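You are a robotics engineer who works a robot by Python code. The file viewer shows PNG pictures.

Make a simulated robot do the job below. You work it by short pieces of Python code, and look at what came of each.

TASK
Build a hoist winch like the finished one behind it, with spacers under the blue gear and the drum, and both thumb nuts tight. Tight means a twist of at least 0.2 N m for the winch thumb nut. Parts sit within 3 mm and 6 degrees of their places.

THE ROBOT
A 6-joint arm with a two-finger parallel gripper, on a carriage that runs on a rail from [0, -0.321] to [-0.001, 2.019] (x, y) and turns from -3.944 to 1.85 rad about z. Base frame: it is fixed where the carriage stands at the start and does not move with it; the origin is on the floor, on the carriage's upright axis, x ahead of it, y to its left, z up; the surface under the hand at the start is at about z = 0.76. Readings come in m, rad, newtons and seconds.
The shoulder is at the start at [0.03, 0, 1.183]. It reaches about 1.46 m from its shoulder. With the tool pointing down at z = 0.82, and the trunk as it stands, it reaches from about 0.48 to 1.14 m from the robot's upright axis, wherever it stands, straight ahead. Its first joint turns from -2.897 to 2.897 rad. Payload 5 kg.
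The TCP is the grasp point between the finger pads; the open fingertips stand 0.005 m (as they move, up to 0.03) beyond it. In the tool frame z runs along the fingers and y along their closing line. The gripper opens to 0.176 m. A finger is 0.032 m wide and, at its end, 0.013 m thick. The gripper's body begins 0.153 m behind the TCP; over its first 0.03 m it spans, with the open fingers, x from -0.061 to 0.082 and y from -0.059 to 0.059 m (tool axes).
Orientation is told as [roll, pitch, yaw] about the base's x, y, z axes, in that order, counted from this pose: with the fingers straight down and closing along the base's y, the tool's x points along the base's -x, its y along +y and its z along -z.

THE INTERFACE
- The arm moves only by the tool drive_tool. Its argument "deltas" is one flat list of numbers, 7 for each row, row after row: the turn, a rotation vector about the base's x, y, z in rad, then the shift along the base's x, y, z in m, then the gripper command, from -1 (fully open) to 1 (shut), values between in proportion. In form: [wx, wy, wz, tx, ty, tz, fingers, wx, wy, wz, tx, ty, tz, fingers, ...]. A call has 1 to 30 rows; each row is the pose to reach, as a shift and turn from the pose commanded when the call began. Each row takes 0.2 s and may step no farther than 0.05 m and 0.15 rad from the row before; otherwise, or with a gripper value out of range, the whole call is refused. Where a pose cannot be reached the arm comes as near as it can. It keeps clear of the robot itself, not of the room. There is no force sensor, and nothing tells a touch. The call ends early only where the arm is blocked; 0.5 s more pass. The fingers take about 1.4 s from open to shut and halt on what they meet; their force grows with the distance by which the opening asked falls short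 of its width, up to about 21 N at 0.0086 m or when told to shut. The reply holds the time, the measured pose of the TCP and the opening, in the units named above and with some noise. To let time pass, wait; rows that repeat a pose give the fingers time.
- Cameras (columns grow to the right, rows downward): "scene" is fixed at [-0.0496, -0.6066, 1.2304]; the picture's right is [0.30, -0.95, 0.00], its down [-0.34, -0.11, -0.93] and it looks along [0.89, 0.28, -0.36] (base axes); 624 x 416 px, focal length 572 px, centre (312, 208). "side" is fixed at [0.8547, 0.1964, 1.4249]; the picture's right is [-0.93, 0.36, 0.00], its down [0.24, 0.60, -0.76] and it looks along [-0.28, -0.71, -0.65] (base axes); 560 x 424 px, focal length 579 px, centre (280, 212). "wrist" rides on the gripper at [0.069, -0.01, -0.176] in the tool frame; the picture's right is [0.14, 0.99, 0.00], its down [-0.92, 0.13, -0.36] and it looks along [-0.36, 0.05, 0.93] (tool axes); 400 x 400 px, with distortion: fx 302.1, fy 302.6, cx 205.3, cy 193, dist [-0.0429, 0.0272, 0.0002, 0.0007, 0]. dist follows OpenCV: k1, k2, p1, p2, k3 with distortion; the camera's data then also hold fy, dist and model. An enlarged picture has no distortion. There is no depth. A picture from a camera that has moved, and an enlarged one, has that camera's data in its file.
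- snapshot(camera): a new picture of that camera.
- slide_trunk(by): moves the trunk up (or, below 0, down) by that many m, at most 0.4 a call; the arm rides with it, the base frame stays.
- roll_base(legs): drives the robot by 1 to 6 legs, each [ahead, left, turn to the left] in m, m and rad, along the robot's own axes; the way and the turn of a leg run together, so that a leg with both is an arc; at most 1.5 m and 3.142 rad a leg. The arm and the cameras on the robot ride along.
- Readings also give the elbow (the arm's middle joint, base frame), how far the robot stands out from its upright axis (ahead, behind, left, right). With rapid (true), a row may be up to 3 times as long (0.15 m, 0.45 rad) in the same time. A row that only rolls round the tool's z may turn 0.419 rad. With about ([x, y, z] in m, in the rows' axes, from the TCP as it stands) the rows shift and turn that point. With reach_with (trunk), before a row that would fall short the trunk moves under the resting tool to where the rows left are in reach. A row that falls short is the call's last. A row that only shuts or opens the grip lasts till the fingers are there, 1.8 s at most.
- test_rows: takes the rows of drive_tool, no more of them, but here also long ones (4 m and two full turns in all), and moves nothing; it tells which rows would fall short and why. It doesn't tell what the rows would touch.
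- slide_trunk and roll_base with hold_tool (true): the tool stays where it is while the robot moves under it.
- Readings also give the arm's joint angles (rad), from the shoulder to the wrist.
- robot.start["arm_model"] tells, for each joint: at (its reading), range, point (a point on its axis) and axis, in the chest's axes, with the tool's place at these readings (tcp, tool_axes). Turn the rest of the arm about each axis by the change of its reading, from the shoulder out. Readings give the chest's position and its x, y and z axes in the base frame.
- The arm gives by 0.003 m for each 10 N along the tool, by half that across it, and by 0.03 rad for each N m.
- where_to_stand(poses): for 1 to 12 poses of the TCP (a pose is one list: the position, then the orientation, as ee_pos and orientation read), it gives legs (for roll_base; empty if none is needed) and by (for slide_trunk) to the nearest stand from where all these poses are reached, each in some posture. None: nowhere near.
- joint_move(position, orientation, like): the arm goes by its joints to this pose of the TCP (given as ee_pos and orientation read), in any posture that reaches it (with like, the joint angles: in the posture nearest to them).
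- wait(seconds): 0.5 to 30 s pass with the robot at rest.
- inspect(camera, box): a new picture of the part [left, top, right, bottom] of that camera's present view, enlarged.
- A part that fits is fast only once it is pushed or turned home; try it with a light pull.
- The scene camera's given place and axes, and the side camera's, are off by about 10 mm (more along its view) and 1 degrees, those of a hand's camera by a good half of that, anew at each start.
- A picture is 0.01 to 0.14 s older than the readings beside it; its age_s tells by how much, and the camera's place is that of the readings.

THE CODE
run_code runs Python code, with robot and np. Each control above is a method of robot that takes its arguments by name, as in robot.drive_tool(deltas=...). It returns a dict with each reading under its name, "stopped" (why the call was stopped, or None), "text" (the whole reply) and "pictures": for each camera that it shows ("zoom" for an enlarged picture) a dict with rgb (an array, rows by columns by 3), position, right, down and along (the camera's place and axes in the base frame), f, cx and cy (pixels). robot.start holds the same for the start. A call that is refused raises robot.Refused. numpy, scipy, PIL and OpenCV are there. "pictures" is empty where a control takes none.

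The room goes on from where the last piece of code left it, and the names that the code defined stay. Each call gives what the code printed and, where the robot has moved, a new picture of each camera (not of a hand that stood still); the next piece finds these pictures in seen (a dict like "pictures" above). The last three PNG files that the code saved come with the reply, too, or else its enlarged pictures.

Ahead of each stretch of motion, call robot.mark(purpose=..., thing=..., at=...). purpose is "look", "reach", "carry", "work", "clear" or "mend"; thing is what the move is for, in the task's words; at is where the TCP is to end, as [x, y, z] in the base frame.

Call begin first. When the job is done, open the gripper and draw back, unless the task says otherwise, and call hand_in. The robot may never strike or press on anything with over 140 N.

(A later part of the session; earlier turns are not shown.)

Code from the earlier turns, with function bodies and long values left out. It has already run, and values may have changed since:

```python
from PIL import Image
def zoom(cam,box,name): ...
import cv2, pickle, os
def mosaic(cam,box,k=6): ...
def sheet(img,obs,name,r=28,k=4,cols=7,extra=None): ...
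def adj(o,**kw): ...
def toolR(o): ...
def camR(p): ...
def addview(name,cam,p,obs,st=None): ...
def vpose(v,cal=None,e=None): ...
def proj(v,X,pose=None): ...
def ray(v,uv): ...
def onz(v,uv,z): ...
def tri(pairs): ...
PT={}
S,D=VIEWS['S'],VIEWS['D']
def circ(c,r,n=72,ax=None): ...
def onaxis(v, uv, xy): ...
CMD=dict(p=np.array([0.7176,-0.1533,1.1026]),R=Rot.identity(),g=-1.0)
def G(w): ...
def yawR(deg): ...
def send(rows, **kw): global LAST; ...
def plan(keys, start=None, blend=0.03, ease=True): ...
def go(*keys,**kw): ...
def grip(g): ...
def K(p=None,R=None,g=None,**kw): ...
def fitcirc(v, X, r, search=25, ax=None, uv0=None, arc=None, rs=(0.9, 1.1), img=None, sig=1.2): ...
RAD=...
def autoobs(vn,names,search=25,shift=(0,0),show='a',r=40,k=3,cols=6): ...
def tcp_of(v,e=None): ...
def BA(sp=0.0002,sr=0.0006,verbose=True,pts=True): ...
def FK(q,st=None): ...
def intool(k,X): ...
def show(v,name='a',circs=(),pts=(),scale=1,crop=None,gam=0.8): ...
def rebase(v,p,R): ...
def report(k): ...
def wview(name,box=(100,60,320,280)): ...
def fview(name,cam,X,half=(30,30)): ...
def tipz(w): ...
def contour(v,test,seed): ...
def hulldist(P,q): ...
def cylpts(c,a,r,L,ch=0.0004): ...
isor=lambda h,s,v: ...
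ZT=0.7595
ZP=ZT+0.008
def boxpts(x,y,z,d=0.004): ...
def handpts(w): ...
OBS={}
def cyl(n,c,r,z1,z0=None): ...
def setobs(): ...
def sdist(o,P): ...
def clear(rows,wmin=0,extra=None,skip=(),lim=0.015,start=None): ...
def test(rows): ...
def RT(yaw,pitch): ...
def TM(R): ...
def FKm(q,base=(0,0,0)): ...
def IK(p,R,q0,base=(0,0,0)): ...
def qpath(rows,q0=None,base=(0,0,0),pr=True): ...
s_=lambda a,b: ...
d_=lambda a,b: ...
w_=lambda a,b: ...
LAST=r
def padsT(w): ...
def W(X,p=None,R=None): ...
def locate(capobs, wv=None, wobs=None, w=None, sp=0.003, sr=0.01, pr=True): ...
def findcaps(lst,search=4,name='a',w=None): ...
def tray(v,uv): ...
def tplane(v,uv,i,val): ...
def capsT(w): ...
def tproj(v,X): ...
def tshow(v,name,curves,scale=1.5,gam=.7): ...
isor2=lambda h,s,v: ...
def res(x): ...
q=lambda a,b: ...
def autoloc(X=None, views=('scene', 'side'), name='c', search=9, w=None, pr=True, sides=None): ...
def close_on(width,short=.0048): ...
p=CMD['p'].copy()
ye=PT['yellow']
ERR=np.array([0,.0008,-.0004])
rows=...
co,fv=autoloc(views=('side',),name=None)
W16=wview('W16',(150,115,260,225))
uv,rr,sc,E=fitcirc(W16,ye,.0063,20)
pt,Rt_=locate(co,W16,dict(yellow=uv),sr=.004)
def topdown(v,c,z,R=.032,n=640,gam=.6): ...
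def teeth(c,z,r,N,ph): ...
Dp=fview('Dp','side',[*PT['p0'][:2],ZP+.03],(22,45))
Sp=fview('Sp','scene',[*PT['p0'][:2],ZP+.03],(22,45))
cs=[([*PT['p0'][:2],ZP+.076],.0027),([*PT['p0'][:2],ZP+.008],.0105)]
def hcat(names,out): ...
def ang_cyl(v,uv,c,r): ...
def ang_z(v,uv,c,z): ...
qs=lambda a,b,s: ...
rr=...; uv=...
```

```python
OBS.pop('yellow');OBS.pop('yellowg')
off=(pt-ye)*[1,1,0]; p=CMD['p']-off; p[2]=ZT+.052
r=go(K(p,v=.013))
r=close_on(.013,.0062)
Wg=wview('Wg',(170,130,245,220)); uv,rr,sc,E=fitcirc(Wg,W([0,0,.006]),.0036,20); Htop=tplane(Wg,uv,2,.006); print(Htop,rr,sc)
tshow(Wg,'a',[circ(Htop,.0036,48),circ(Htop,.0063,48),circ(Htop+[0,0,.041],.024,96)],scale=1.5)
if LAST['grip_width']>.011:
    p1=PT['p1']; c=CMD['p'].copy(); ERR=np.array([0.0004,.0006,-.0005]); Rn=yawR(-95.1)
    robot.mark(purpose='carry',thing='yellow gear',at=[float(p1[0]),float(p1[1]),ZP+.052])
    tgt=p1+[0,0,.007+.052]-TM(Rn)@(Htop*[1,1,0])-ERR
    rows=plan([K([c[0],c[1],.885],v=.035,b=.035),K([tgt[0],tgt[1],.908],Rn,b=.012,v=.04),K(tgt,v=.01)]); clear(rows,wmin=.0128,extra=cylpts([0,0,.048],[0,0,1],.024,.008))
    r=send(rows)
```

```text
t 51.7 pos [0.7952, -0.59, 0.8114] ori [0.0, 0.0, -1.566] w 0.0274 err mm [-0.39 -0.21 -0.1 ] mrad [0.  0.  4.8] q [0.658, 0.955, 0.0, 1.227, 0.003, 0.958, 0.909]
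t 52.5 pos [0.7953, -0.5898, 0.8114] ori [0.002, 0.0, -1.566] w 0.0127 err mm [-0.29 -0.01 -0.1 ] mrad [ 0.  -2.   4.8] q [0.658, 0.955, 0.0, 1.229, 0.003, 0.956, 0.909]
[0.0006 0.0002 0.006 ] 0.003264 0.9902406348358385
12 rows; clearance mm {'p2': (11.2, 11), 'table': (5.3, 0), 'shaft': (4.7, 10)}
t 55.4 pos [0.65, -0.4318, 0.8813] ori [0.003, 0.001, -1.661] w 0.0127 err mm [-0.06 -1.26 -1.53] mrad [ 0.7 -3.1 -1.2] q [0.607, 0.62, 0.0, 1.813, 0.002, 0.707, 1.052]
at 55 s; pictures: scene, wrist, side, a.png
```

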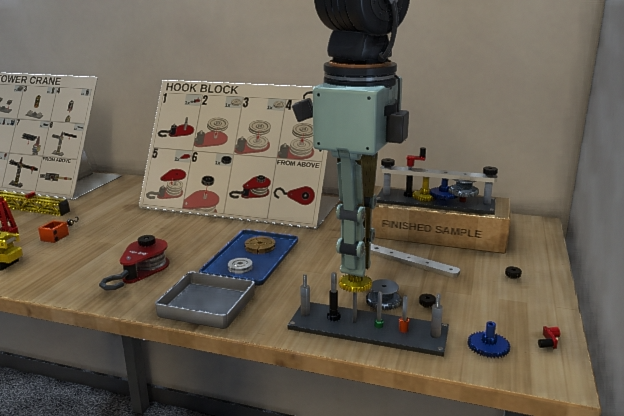

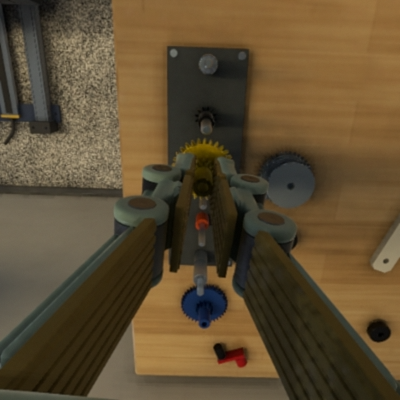

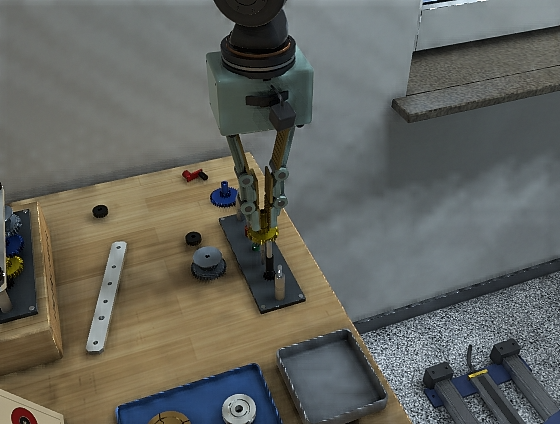

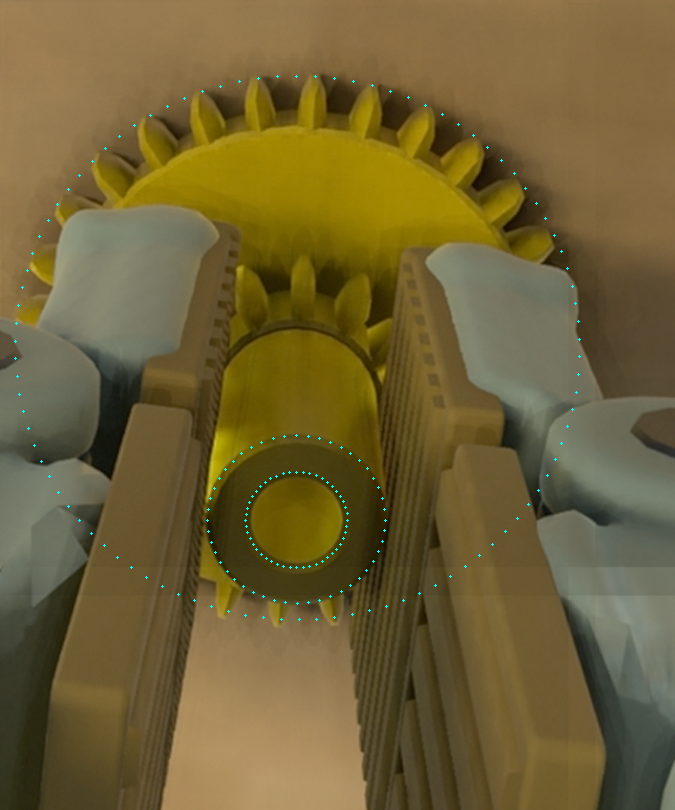

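```python
def base_obs(v,names,search=16,pr=True):
    wo={}
    for n in names:
        c=proj(v,PT[n])
        if not(40<c[0]<v['rgb'].shape[1]-40 and 40<c[1]<v['rgb'].shape[0]-40): print(n,'outside'); continue
        uv,rr,sc,E=fitcirc(v,PT[n],RAD[n],search); wo[n]=uv
        if pr: print(n,uv-c,round(rr*1000,2),round(float(sc),2))
    return wo
co,fv=autoloc(views=('side',),name=None)
W17=wview('W17',(140,20,290,225)); uv,rr,sc,E=fitcirc(W17,W(Htop),.0036,10); Htop=tplane(W17,uv,2,.006); print(Htop,rr,sc)
wo=base_obs(W17,['rFL','rNL','postL'])
pt,Rt_=locate(co,W17,wo,sr=.004); off=W(Htop+[0,0,.046],pt,Rt_)-PT['p1']; print('offset mm',off*1000)
show(W17,'a',circs=[(PT[n],RAD[n]) for n in wo]+[(W(Htop+[0,0,.041],pt,Rt_),.024),(W(Htop,pt,Rt_),.0063),([*PT['p0'][:2],ZP+.076],.0027)],scale=1)
Sx=fview('t','scene',PT['p1']+[0,0,.01],(30,25)); show(Sx,'b',circs=[(W(Htop+[0,0,.046],pt,Rt_),.024),(W(Htop+[0,0,.038],pt,Rt_),.0206),(PT['p1'],.0016)],scale=2.5,gam=.6)
```

```text
[0.0006 0.0002 0.006 ] 0.003264 0.6531600605952299
rFL [3.125 3.25 ] 3.48 1.26
rNL [2.875 5.125] 3.41 1.25
postL [10.75   8.375] 2.15 0.56
true-cmd mm [-0.44  0.77 -0.44] mrad [-0.9  0.9 -0. ] dw -0.56 sd [0.14 0.22 0.31 2.31 1.44 2.52 0.15] res [ 0.3  1.   0.5  0.2  0.  -0.5  0.5 -0.7  0.5  1.3  0.4 -0.2 -5.7 -1.3]
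offset mm [-0.8701  0.1112  7.056 ]
at 55 s; pictures: a.png, b.png
```

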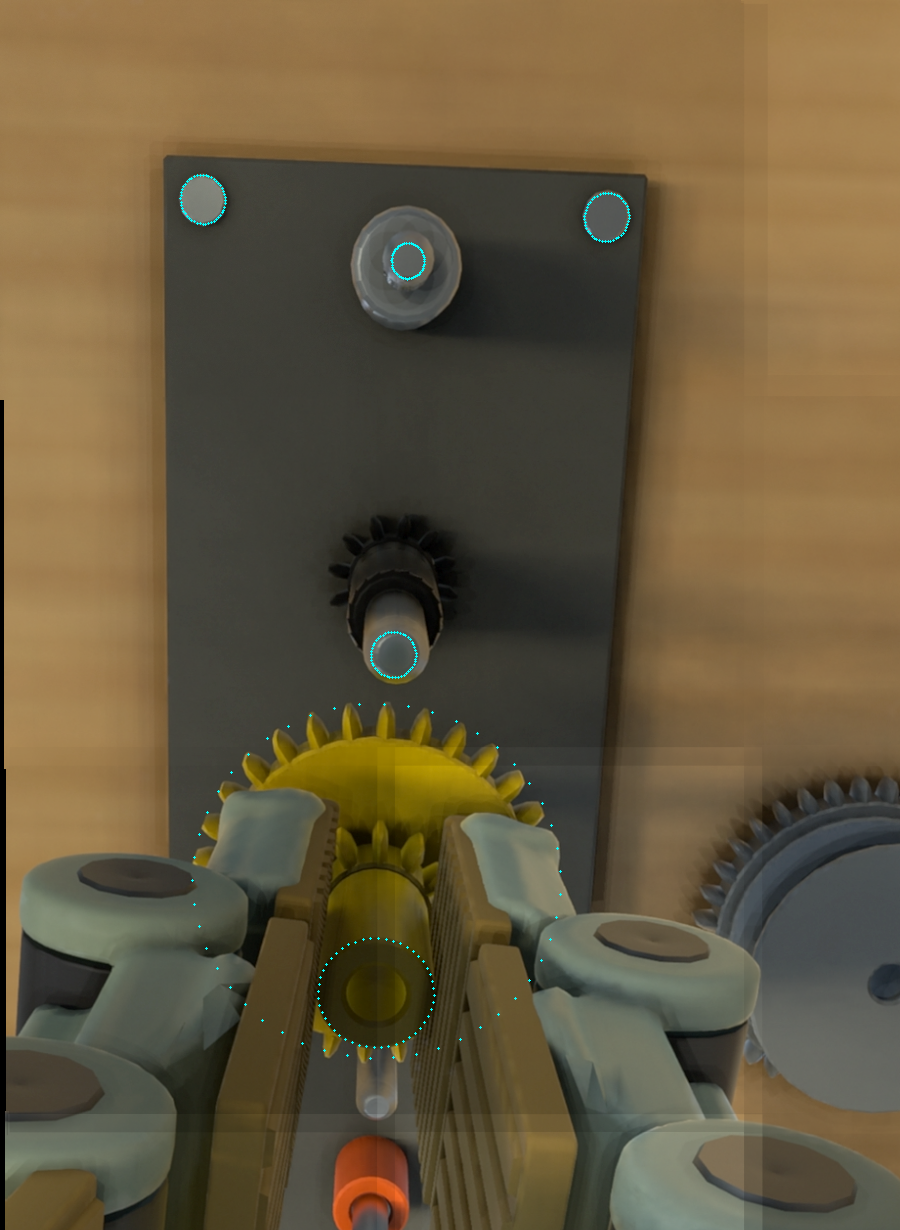

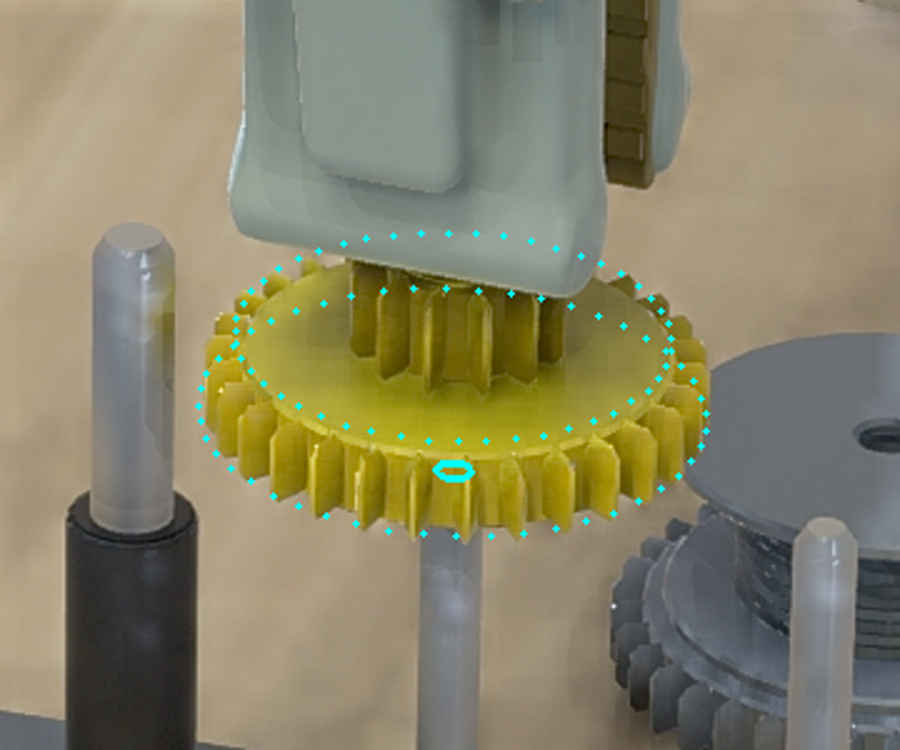

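```python
p=CMD['p']-off*[1,1,0]; drop=off[2]+PT['p1'][2]-ZP; pend=p-[0,0,drop-.0006]
r=go(K(p-[0,0,.003],v=.003,b=0.001),K(p-[0,0,.018],v=.005),K(p-[0,0,drop-.0115],v=.011))
W18=wview('W18',(160,100,255,220)); tshow(W18,'a',[circ(Htop,.0036,48),circ(Htop,.0063,48),circ(Htop+[0,0,.041],.024,96)],scale=1.7,gam=.55)
Sx=fview('t','scene',[*PT['p1'][:2],ZP+.012],(36,22)); show(Sx,'b',scale=2.2,gam=.6)
```

```text
t 57.7 pos [0.6529, -0.4305, 0.8307] ori [0.003, 0.003, -1.661] w 0.0127 err mm [ 1.97  0.15 -0.74] mrad [ 2.7 -3.3 -1.2] q [0.607, 0.679, 0.0, 1.834, 0.003, 0.628, 1.052]
at 58 s; pictures: scene, wrist, side, a.png, b.png
```

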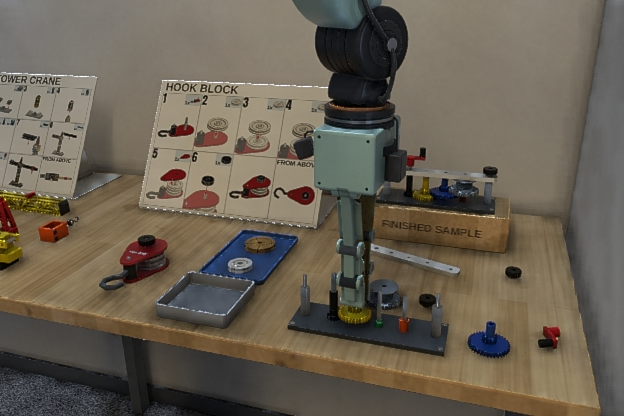

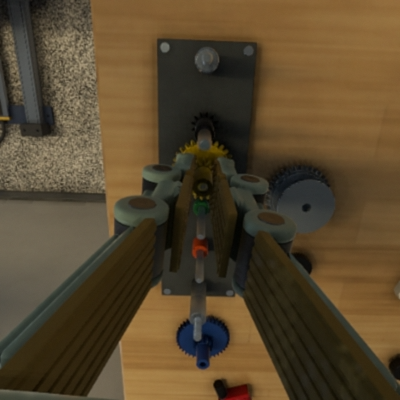

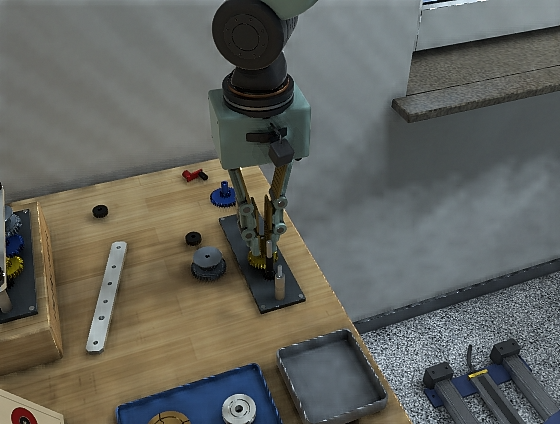

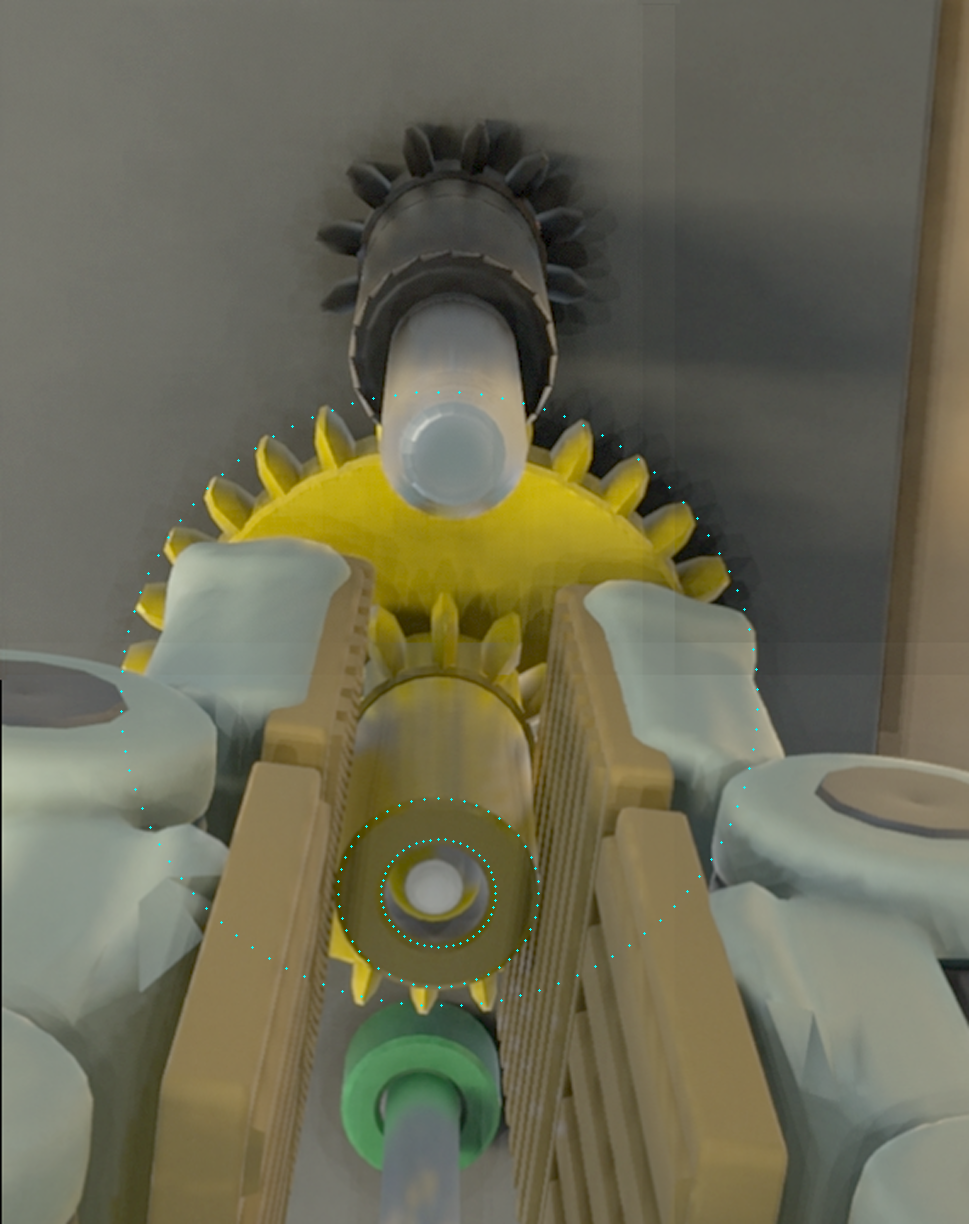

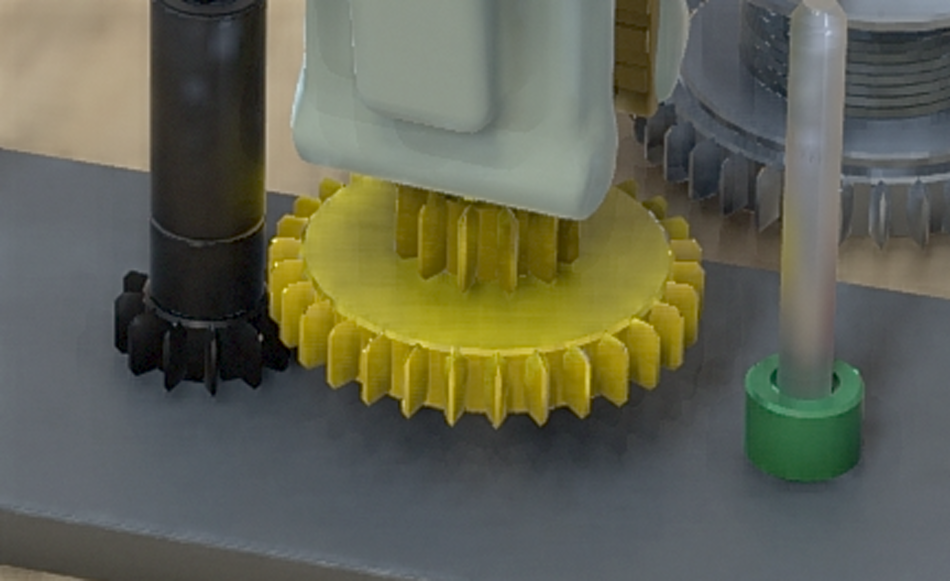

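```python
r=go(K(pend-[.0003,0,0],v=.005))
W19=wview('W19',(160,100,255,220)); tshow(W19,'a',[circ(Htop,.0036,48),circ(Htop,.0063,48),circ(Htop+[0,0,.041],.024,96)],scale=1.2,gam=.55)
Sx=fview('t','scene',[*PT['p1'][:2],ZP+.012],(36,22)); show(Sx,'b',circs=[([*PT['p1'][:2],ZP],.024)],scale=2.2,gam=.6)
```

```text
t 58.9 pos [0.6512, -0.43, 0.8203] ori [0.003, 0.001, -1.661] w 0.0127 err mm [ 0.57  0.65 -0.24] mrad [ 0.7 -3.1 -1.2] q [0.607, 0.689, 0.0, 1.84, 0.002, 0.609, 1.054]
at 59 s; pictures: scene, wrist, side, a.png, b.png
```

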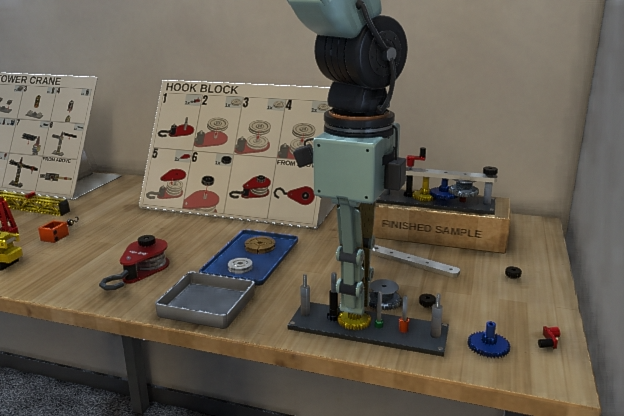

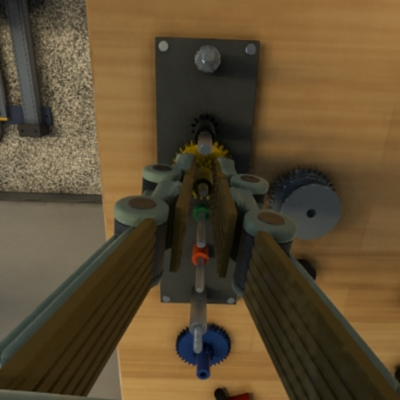

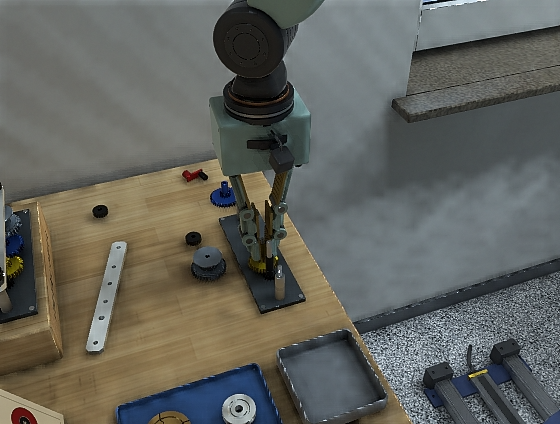

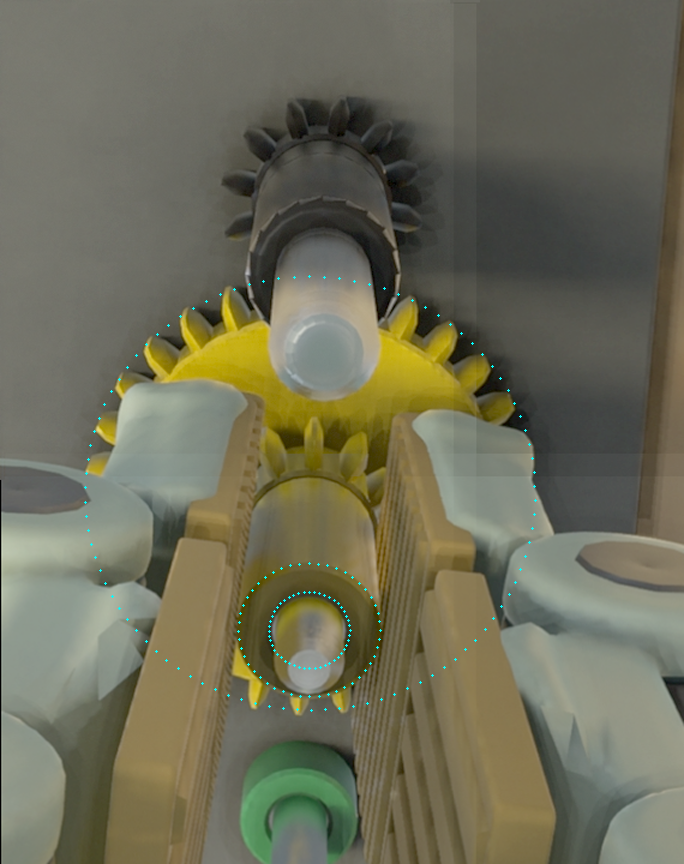

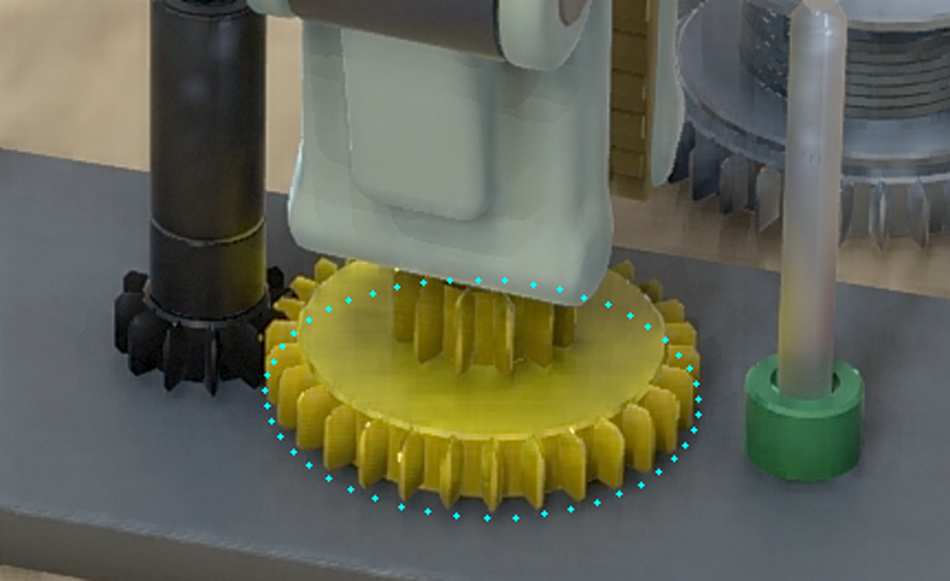

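```python
p=CMD['p'].copy()
robot.mark(purpose='clear',thing='yellow gear',at=[float(x) for x in p+[0,0,.06]])
r=grip(G(.027))
cyl('yellow',PT['p1'],.0065,ZP+.046); cyl('yellowg',PT['p1'],.024,ZP+.008)
bl=PT['blue']; ERR=np.array([0,.0005,0])
rows=plan([K([p[0],p[1],.880],v=.035,b=.02),K(np.array([bl[0],bl[1],.880])-ERR,yawR(-90),b=.025),K(np.array([bl[0],bl[1],ZT+.037+.006+.029])-ERR,v=.02)])
clear(rows)
robot.mark(purpose='reach',thing='blue gear',at=[float(bl[0]),float(bl[1]),ZT+.049])
r=send(rows)
```

```text
t 59.6 pos [0.6512, -0.43, 0.8202] ori [0.003, 0.001, -1.661] w 0.0274 err mm [ 0.57  0.65 -0.34] mrad [ 0.7 -3.1 -1.2] q [0.607, 0.689, 0.0, 1.84, 0.002, 0.609, 1.054]
10 rows; clearance mm {'p1': (10.5, 1), 'blue': (9.1, 9), 'sleeve': (13.3, 0), 'yellow': (7.0, 0)}
t 62.1 pos [0.6563, -0.6172, 0.8312] ori [0.002, 0.004, -1.575] w 0.0274 err mm [-0.84  1.52 -0.3 ] mrad [ 4.  -2.  -4.2] q [0.78, 0.819, 0.0, 1.499, 0.005, 0.824, 0.792]
at 62 s; pictures: scene, wrist, side
```

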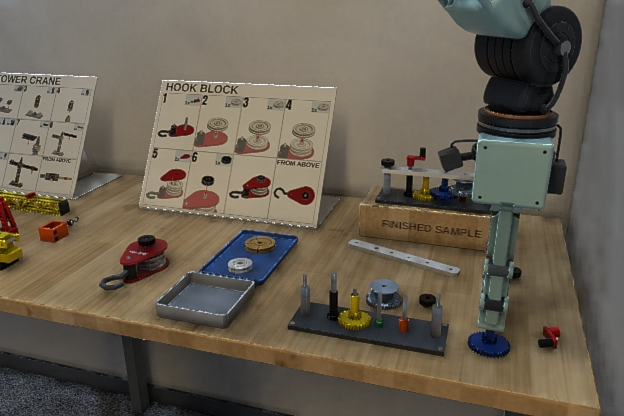

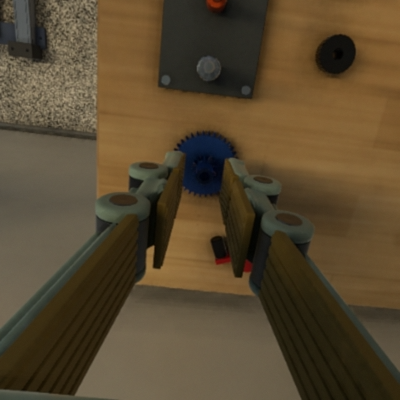

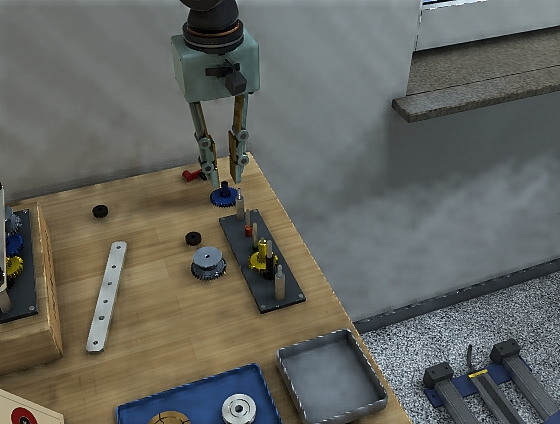

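```python
co,fv=autoloc(views=('side',),name=None)
W20=wview('W20',(150,115,260,225)); uv,rr,sc,E=fitcirc(W20,bl,.0063,20); print(rr,sc)
pt,Rt_=locate(co,W20,dict(blue=uv),sr=.004); print('in tool',(bl-pt)@TM(Rt_))
show(W20,'a',circs=[(bl,.0063),([*bl[:2],ZT+.005],.0285)],scale=1.5,gam=.55)
Sp=fview('Sp','scene',[*PT['p1'][:2],ZP+.025],(36,35))
cs=[([*PT['p1'][:2],ZP+.046],.0065),([*PT['p1'][:2],ZP],.024)]
show(Sp,'b',circs=cs,pts=list(teeth(PT['p1'],ZP+.0093,.0101,12,-1.8)[4:9])+list(teeth(PT['p1'],ZP+.0003,.0236,30,4)[11:21]),scale=2.5,gam=.6)
```

```text
0.0063 0.6148734647456299
true-cmd mm [-1.24  0.94 -0.06] mrad [ 3.5  1.1 -3.7] dw -0.15 sd [0.11 0.3  0.37 3.65 1.81 3.28 0.19] res [ 0.2  0.8  0.3 -0.2 -0.1 -0.1  0.5 -0.4 -0.8 -0.4]
in tool [-0.0006  0.0013  0.0351]
at 62 s; pictures: a.png, b.png
```

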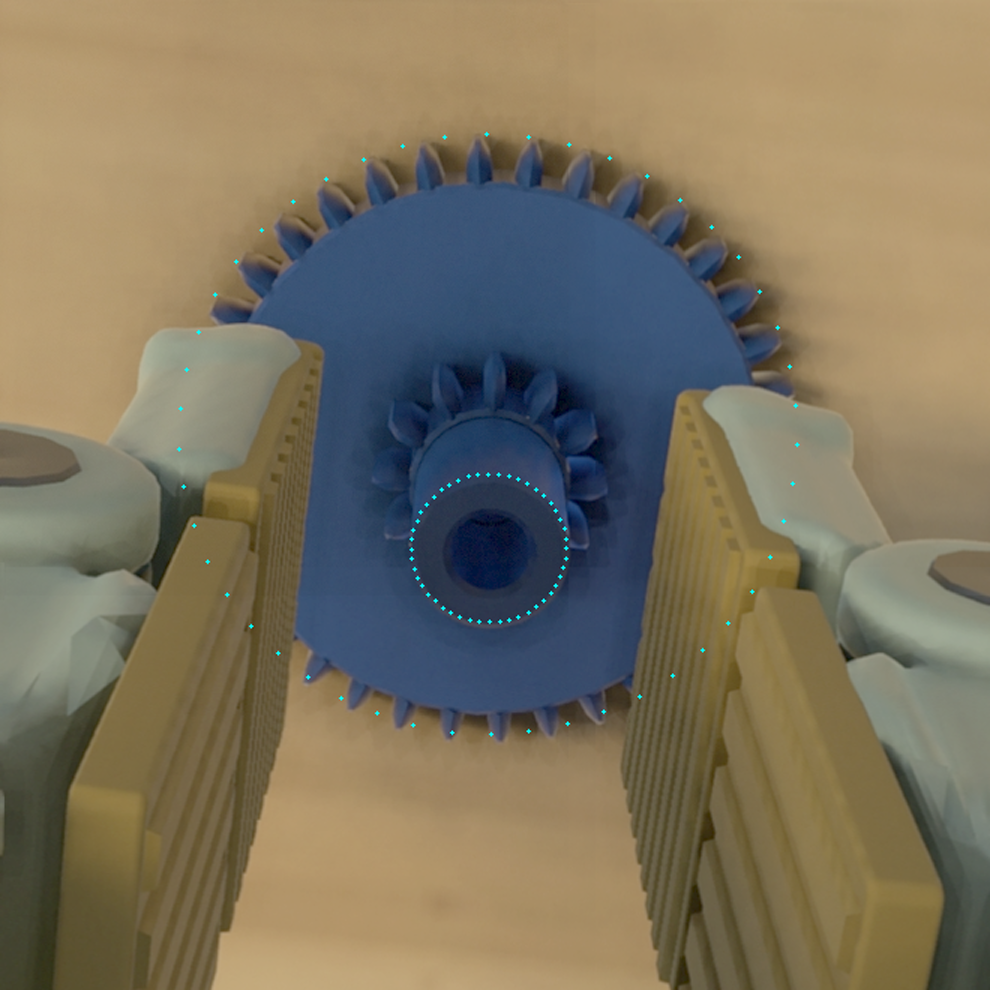

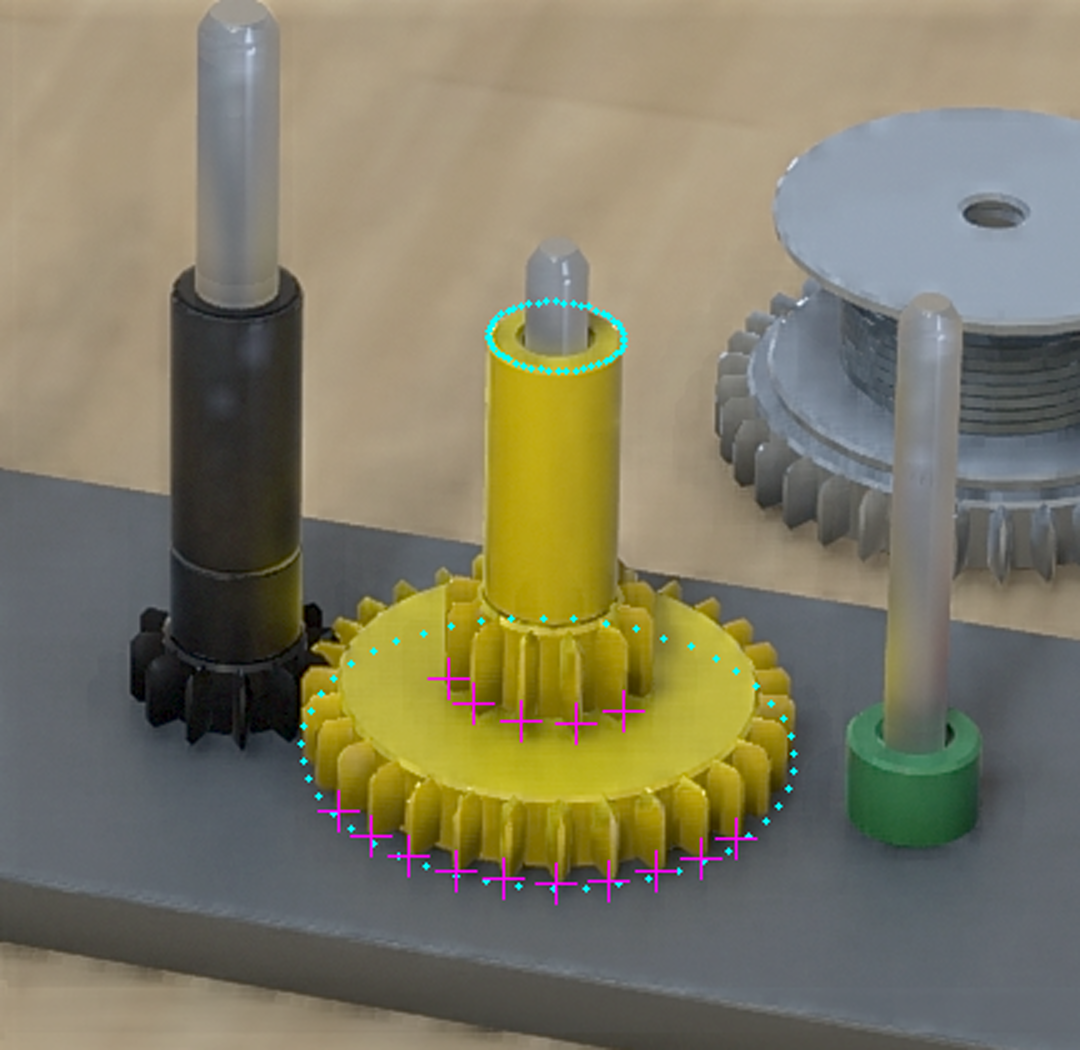

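```python
A=[ang_z(W20,qs(*uv,1.5),bl,ZT+.005)[0]%10 for uv in ((478,137),(533,139),(425,143),(587,150),(501,741),(449,739))]; print(np.round(A,1))
B=[ang_z(W20,qs(*uv,1.5),bl,ZT+.014)[0]%30 for uv in ((495,352),(438,363),(553,368),(607,483),(372,472))]; print(np.round(B,1))
def mesh(pa,Na,Nb): # phase that gear b needs; b lies toward -y of a
    return (90+(180-(pa+90)*Na)/Nb)%(360/Nb)
need=mesh(-1.4,12,36); dphi=(need-np.mean(A)+5)%10-5; bsmall=np.median(B)+dphi; print(need,dphi,bsmall)
OBS.pop('blue');OBS.pop('blueg')
off=(pt-bl)*[1,1,0]; p=CMD['p']-off; p[2]=ZT+.049
r=go(K(p,v=.013))
r=close_on(.013,.0062)
Wg=wview('Wg',(170,130,245,220)); uv,rr,sc,E=fitcirc(Wg,W([0,0,.012]),.0036,20); Htop=tplane(Wg,uv,2,.012); print(Htop,rr,sc)
tshow(Wg,'a',[circ(Htop,.0036,48),circ(Htop,.0063,48),circ(Htop+[0,0,.032],.0285,96)],scale=1.5,gam=.55)
if LAST['grip_width']>.011:
    p2=PT['p2']; c=CMD['p'].copy(); ERR=np.array([0.0,.0006,-.0004]); Rn=yawR(-90+dphi)
    robot.mark(purpose='carry',thing='blue gear',at=[float(p2[0]),float(p2[1]),ZP+.058])
    tgt=p2+[0,0,.007+.049]-TM(Rn)@(Htop*[1,1,0])-ERR
    rows=plan([K([c[0],c[1],.899],v=.035,b=.02),K([tgt[0],tgt[1],.899],Rn,b=.012,v=.04),K(tgt,v=.01)]); clear(rows,wmin=.0128,extra=cylpts([0,0,.045],[0,0,1],.0285,.008))
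    r=send(rows)
```

```text
[8.9 9.  8.5 9.1 9.5 9.7]
[4.  1.  6.2 1.8 6.9]
5.466666666666669 -3.680610272959436 0.32026459635702587
t 62.9 pos [0.6578, -0.6194, 0.8087] ori [0.002, 0.004, -1.575] w 0.0274 err mm [-0.58 -0.24  0.2 ] mrad [ 4.  -2.  -4.2] q [0.78, 0.843, 0.0, 1.503, 0.005, 0.798, 0.792]
t 63.6 pos [0.6578, -0.6194, 0.8089] ori [0.001, 0.004, -1.569] w 0.0127 err mm [-0.58 -0.24  0.4 ] mrad [ 4.  -1.   1.8] q [0.78, 0.843, 0.0, 1.504, 0.005, 0.796, 0.784]
[0.     0.0002 0.012 ] 0.0038400000000000005 0.6248207806782063
10 rows; clearance mm {'p1': (9.3, 9), 'p3': (8.5, 9), 'table': (5.4, 0)}
t 66.0 pos [0.6501, -0.4657, 0.88] ori [-0.002, 0.003, -1.634] w 0.0127 err mm [-0.47  0.33  0.25] mrad [3.1 1.8 1. ] q [0.644, 0.648, 0.0, 1.756, 0.003, 0.742, 0.986]
at 66 s; pictures: scene, wrist, side, a.png
```

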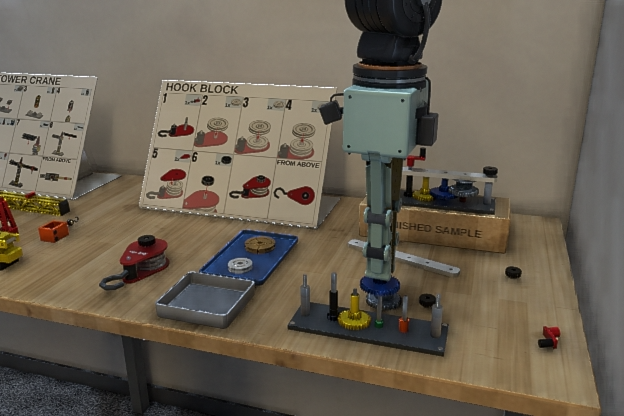

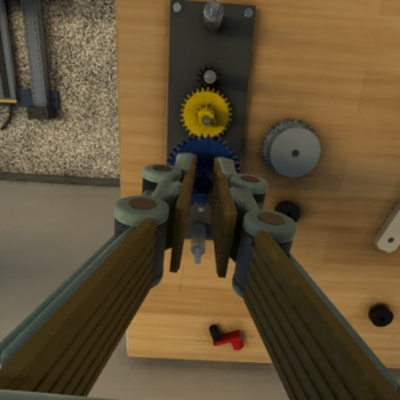

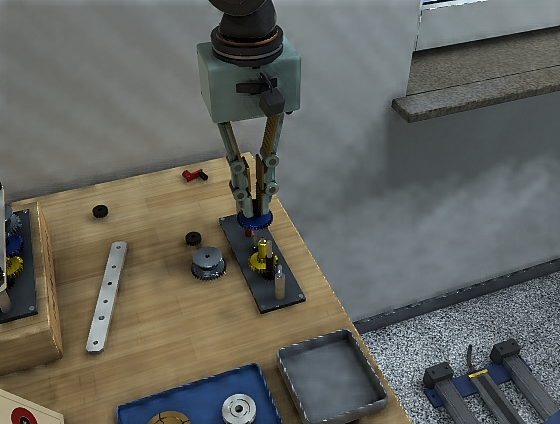

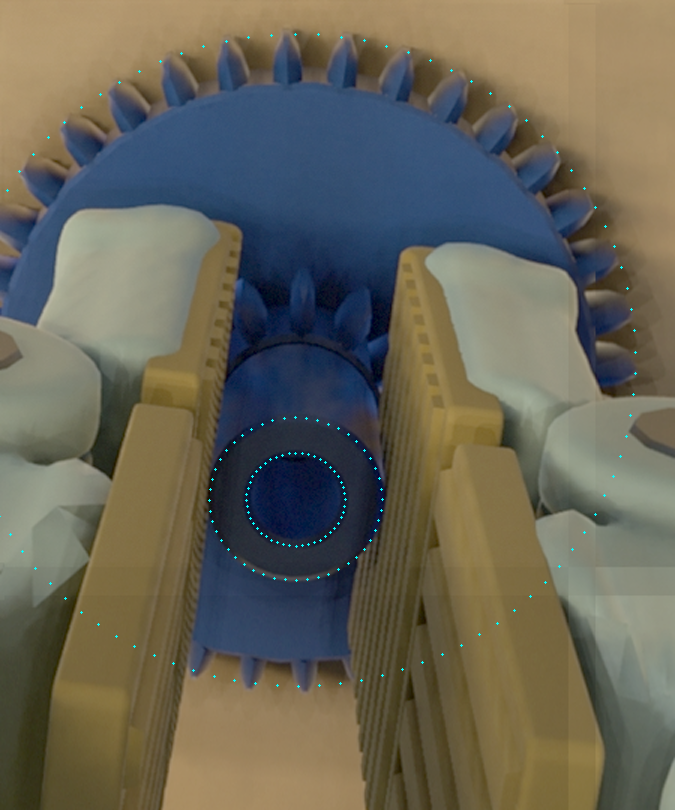

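```python
co,fv=autoloc(views=('side',),name=None)
W21=wview('W21',(140,0,290,225)); uv,rr,sc,E=fitcirc(W21,W(Htop),.0036,10); Htop=tplane(W21,uv,2,.012); print(Htop,rr,sc)
wo=base_obs(W21,['rFL','rNL'])
pt,Rt_=locate(co,W21,wo,sr=.004); off=W(Htop+[0,0,.037],pt,Rt_)-PT['p2']; print('offset mm',off*1000)
show(W21,'a',circs=[(PT[n],RAD[n]) for n in list(wo)+['p1','postL']]+[(W(Htop+[0,0,.032],pt,Rt_),.0285),(W(Htop,pt,Rt_),.0063),([*PT['p0'][:2],ZP+.076],.0027)],scale=1,gam=.6)
Sx=fview('t','scene',PT['p2']+[0,0,.01],(30,25)); show(Sx,'b',circs=[(W(Htop+[0,0,.037],pt,Rt_),.0285),(PT['p2'],.0016)],scale=2.5,gam=.6)
```

```text
[0.     0.0002 0.012 ] 0.0038640000000000002 0.6374820299034027
rFL [ 1.75 15.  ] 3.43 1.28
rNL outside
true-cmd mm [0.12 1.05 1.12] mrad [3.5 3.4 2.4] dw -0.65 sd [0.19 0.41 0.5  3.56 2.17 2.85 0.16] res [ 0.4  0.6 -0.1  0.1 -0.1 -0.2  0.2 -0.5 -0.4 -0.2]
offset mm [-0.0622  0.6335  8.5167]
at 66 s; pictures: a.png, b.png
```

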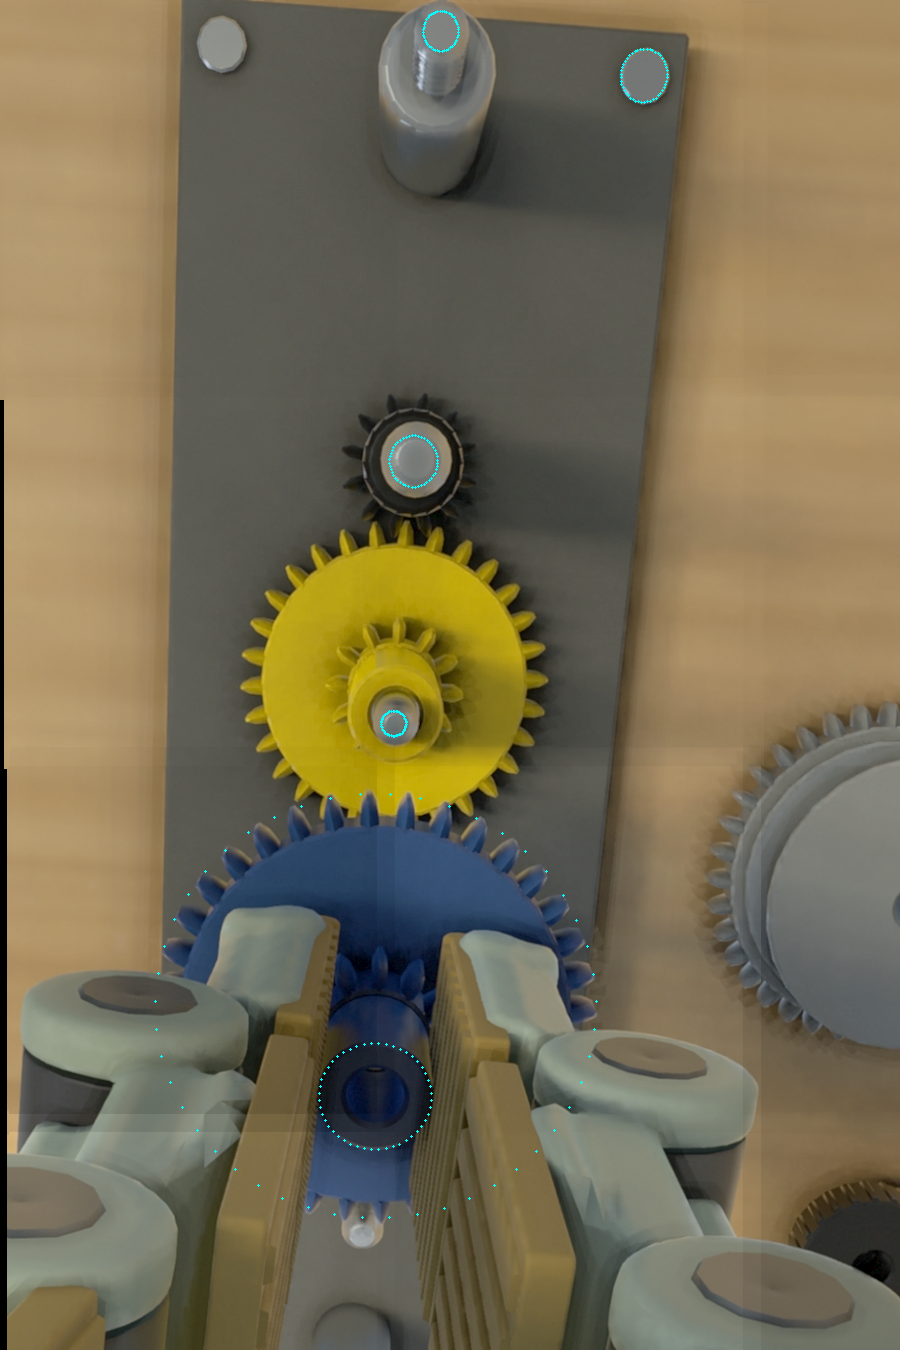

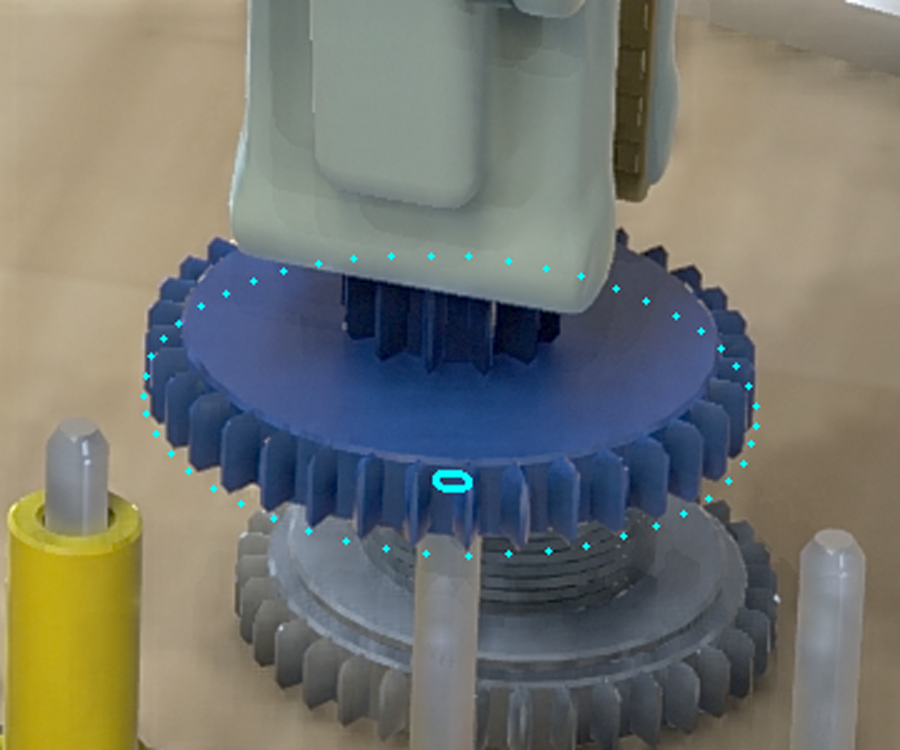

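```python
p=CMD['p']-off*[1,1,0]; drop=off[2]+PT['p2'][2]-ZP-.009; pend=p-[0,0,drop-.0006]
r=go(K(p-[0,0,.004],v=.004,b=0.001),K(p-[0,0,.022],v=.005),K(p-[0,0,drop-.012],v=.01))
W22=wview('W22',(155,85,260,220)); tshow(W22,'a',[circ(Htop,.0036,48),circ(Htop,.0063,48),circ(Htop+[0,0,.032],.0285,96)],scale=1.4,gam=.55)
Sx=fview('t','scene',[*PT['p2'][:2],ZP+.018],(40,22)); show(Sx,'b',scale=2,gam=.6)
```

```text
t 67.9 pos [0.6506, -0.4659, 0.8361] ori [-0.001, -0.002, -1.633] w 0.0127 err mm [-0.03  0.76 -0.28] mrad [-1.9  1.1  2. ] q [0.642, 0.695, 0.0, 1.78, -0.003, 0.667, 0.993]
at 68 s; pictures: scene, wrist, side, a.png, b.png
```

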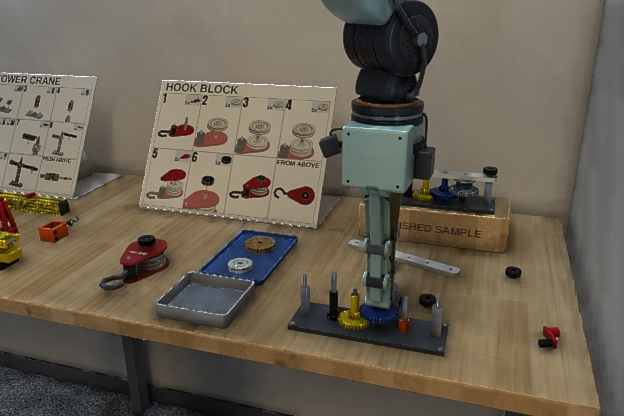

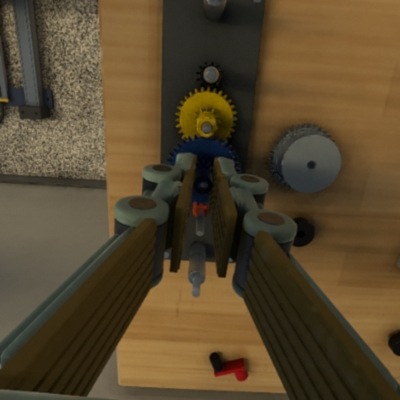

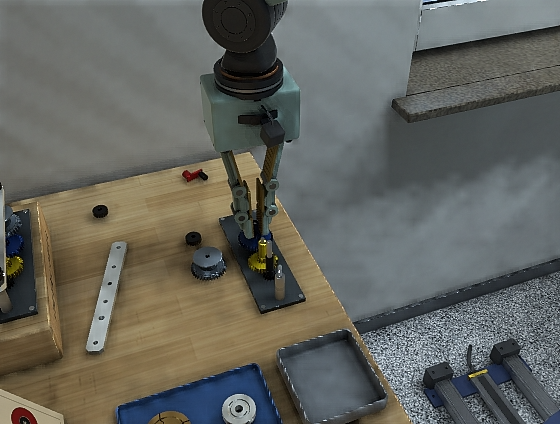

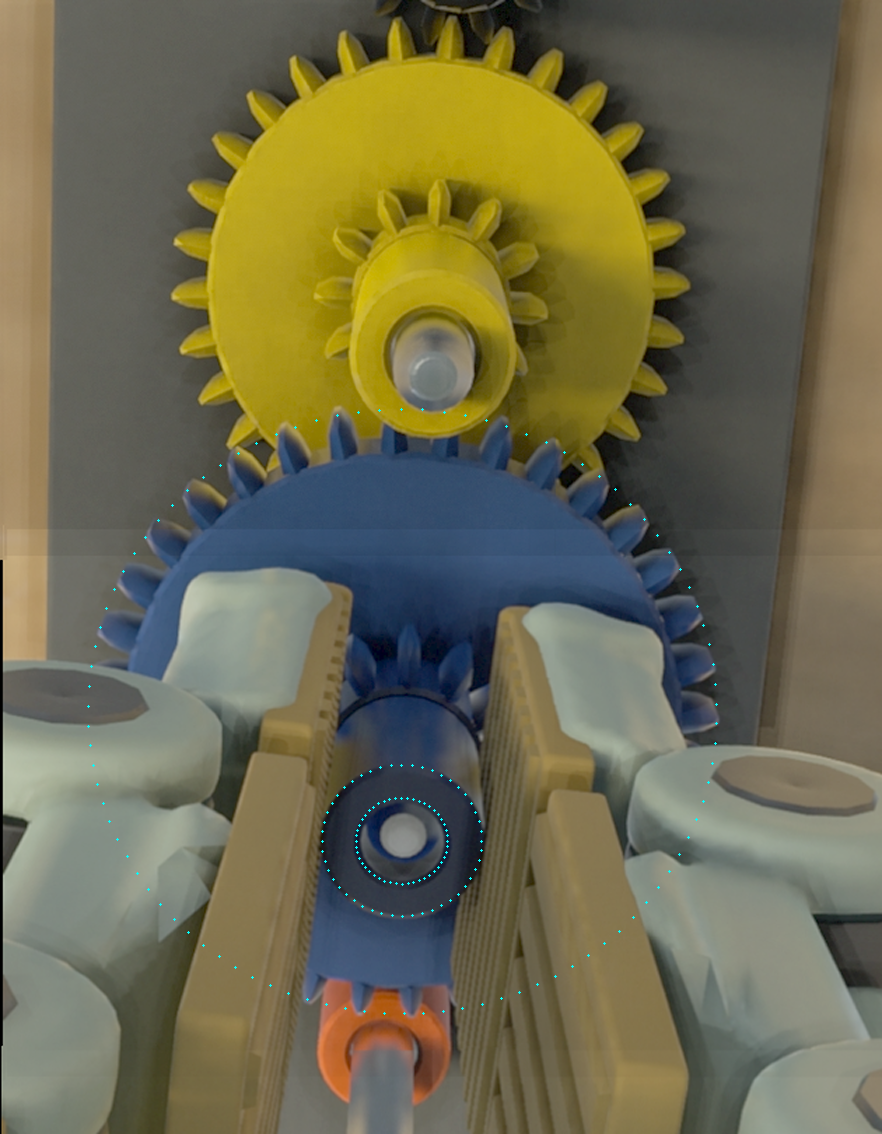

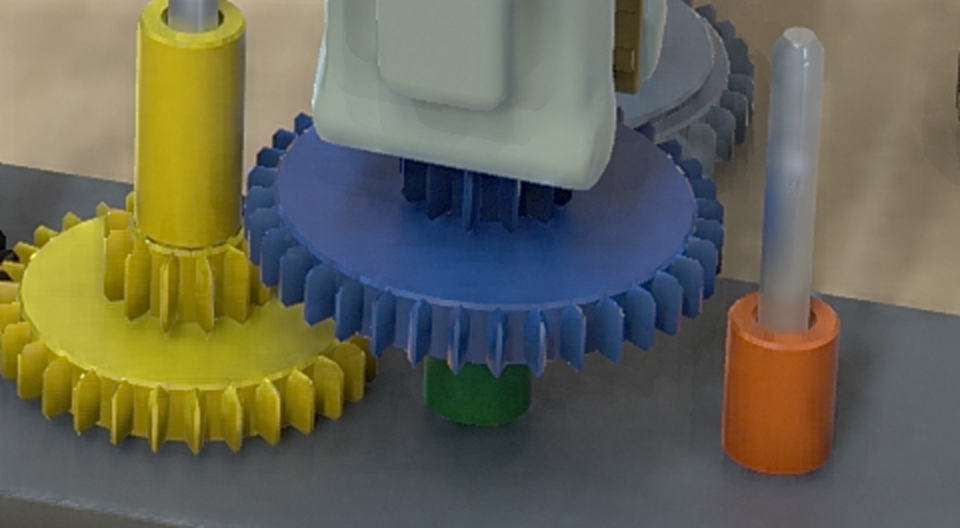

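```python
r=go(K(pend,v=.005))
Sx=fview('t','scene',[*PT['p2'][:2],ZP+.018],(40,22)); show(Sx,'b',circs=[([*PT['p2'][:2],ZP+.009],.0285)],scale=2,gam=.6)
dr=PT['drum']
show(S,'a',circs=[([*dr[:2],ZT+z],rr) for z,rr in ((.028,.023),(.026,.023),(.011,.023),(.009,.023),(.008,.0251))],crop=(680,850,930,1070),scale=4,gam=.6)
```

```text
t 69.1 pos [0.6503, -0.4654, 0.8253] ori [0.001, -0.002, -1.633] w 0.0127 err mm [-0.33  1.26  0.32] mrad [-2.1 -0.9  2. ] q [0.642, 0.707, 0.0, 1.785, -0.003, 0.649, 0.993]
at 69 s; pictures: scene, wrist, side, b.png, a.png
```

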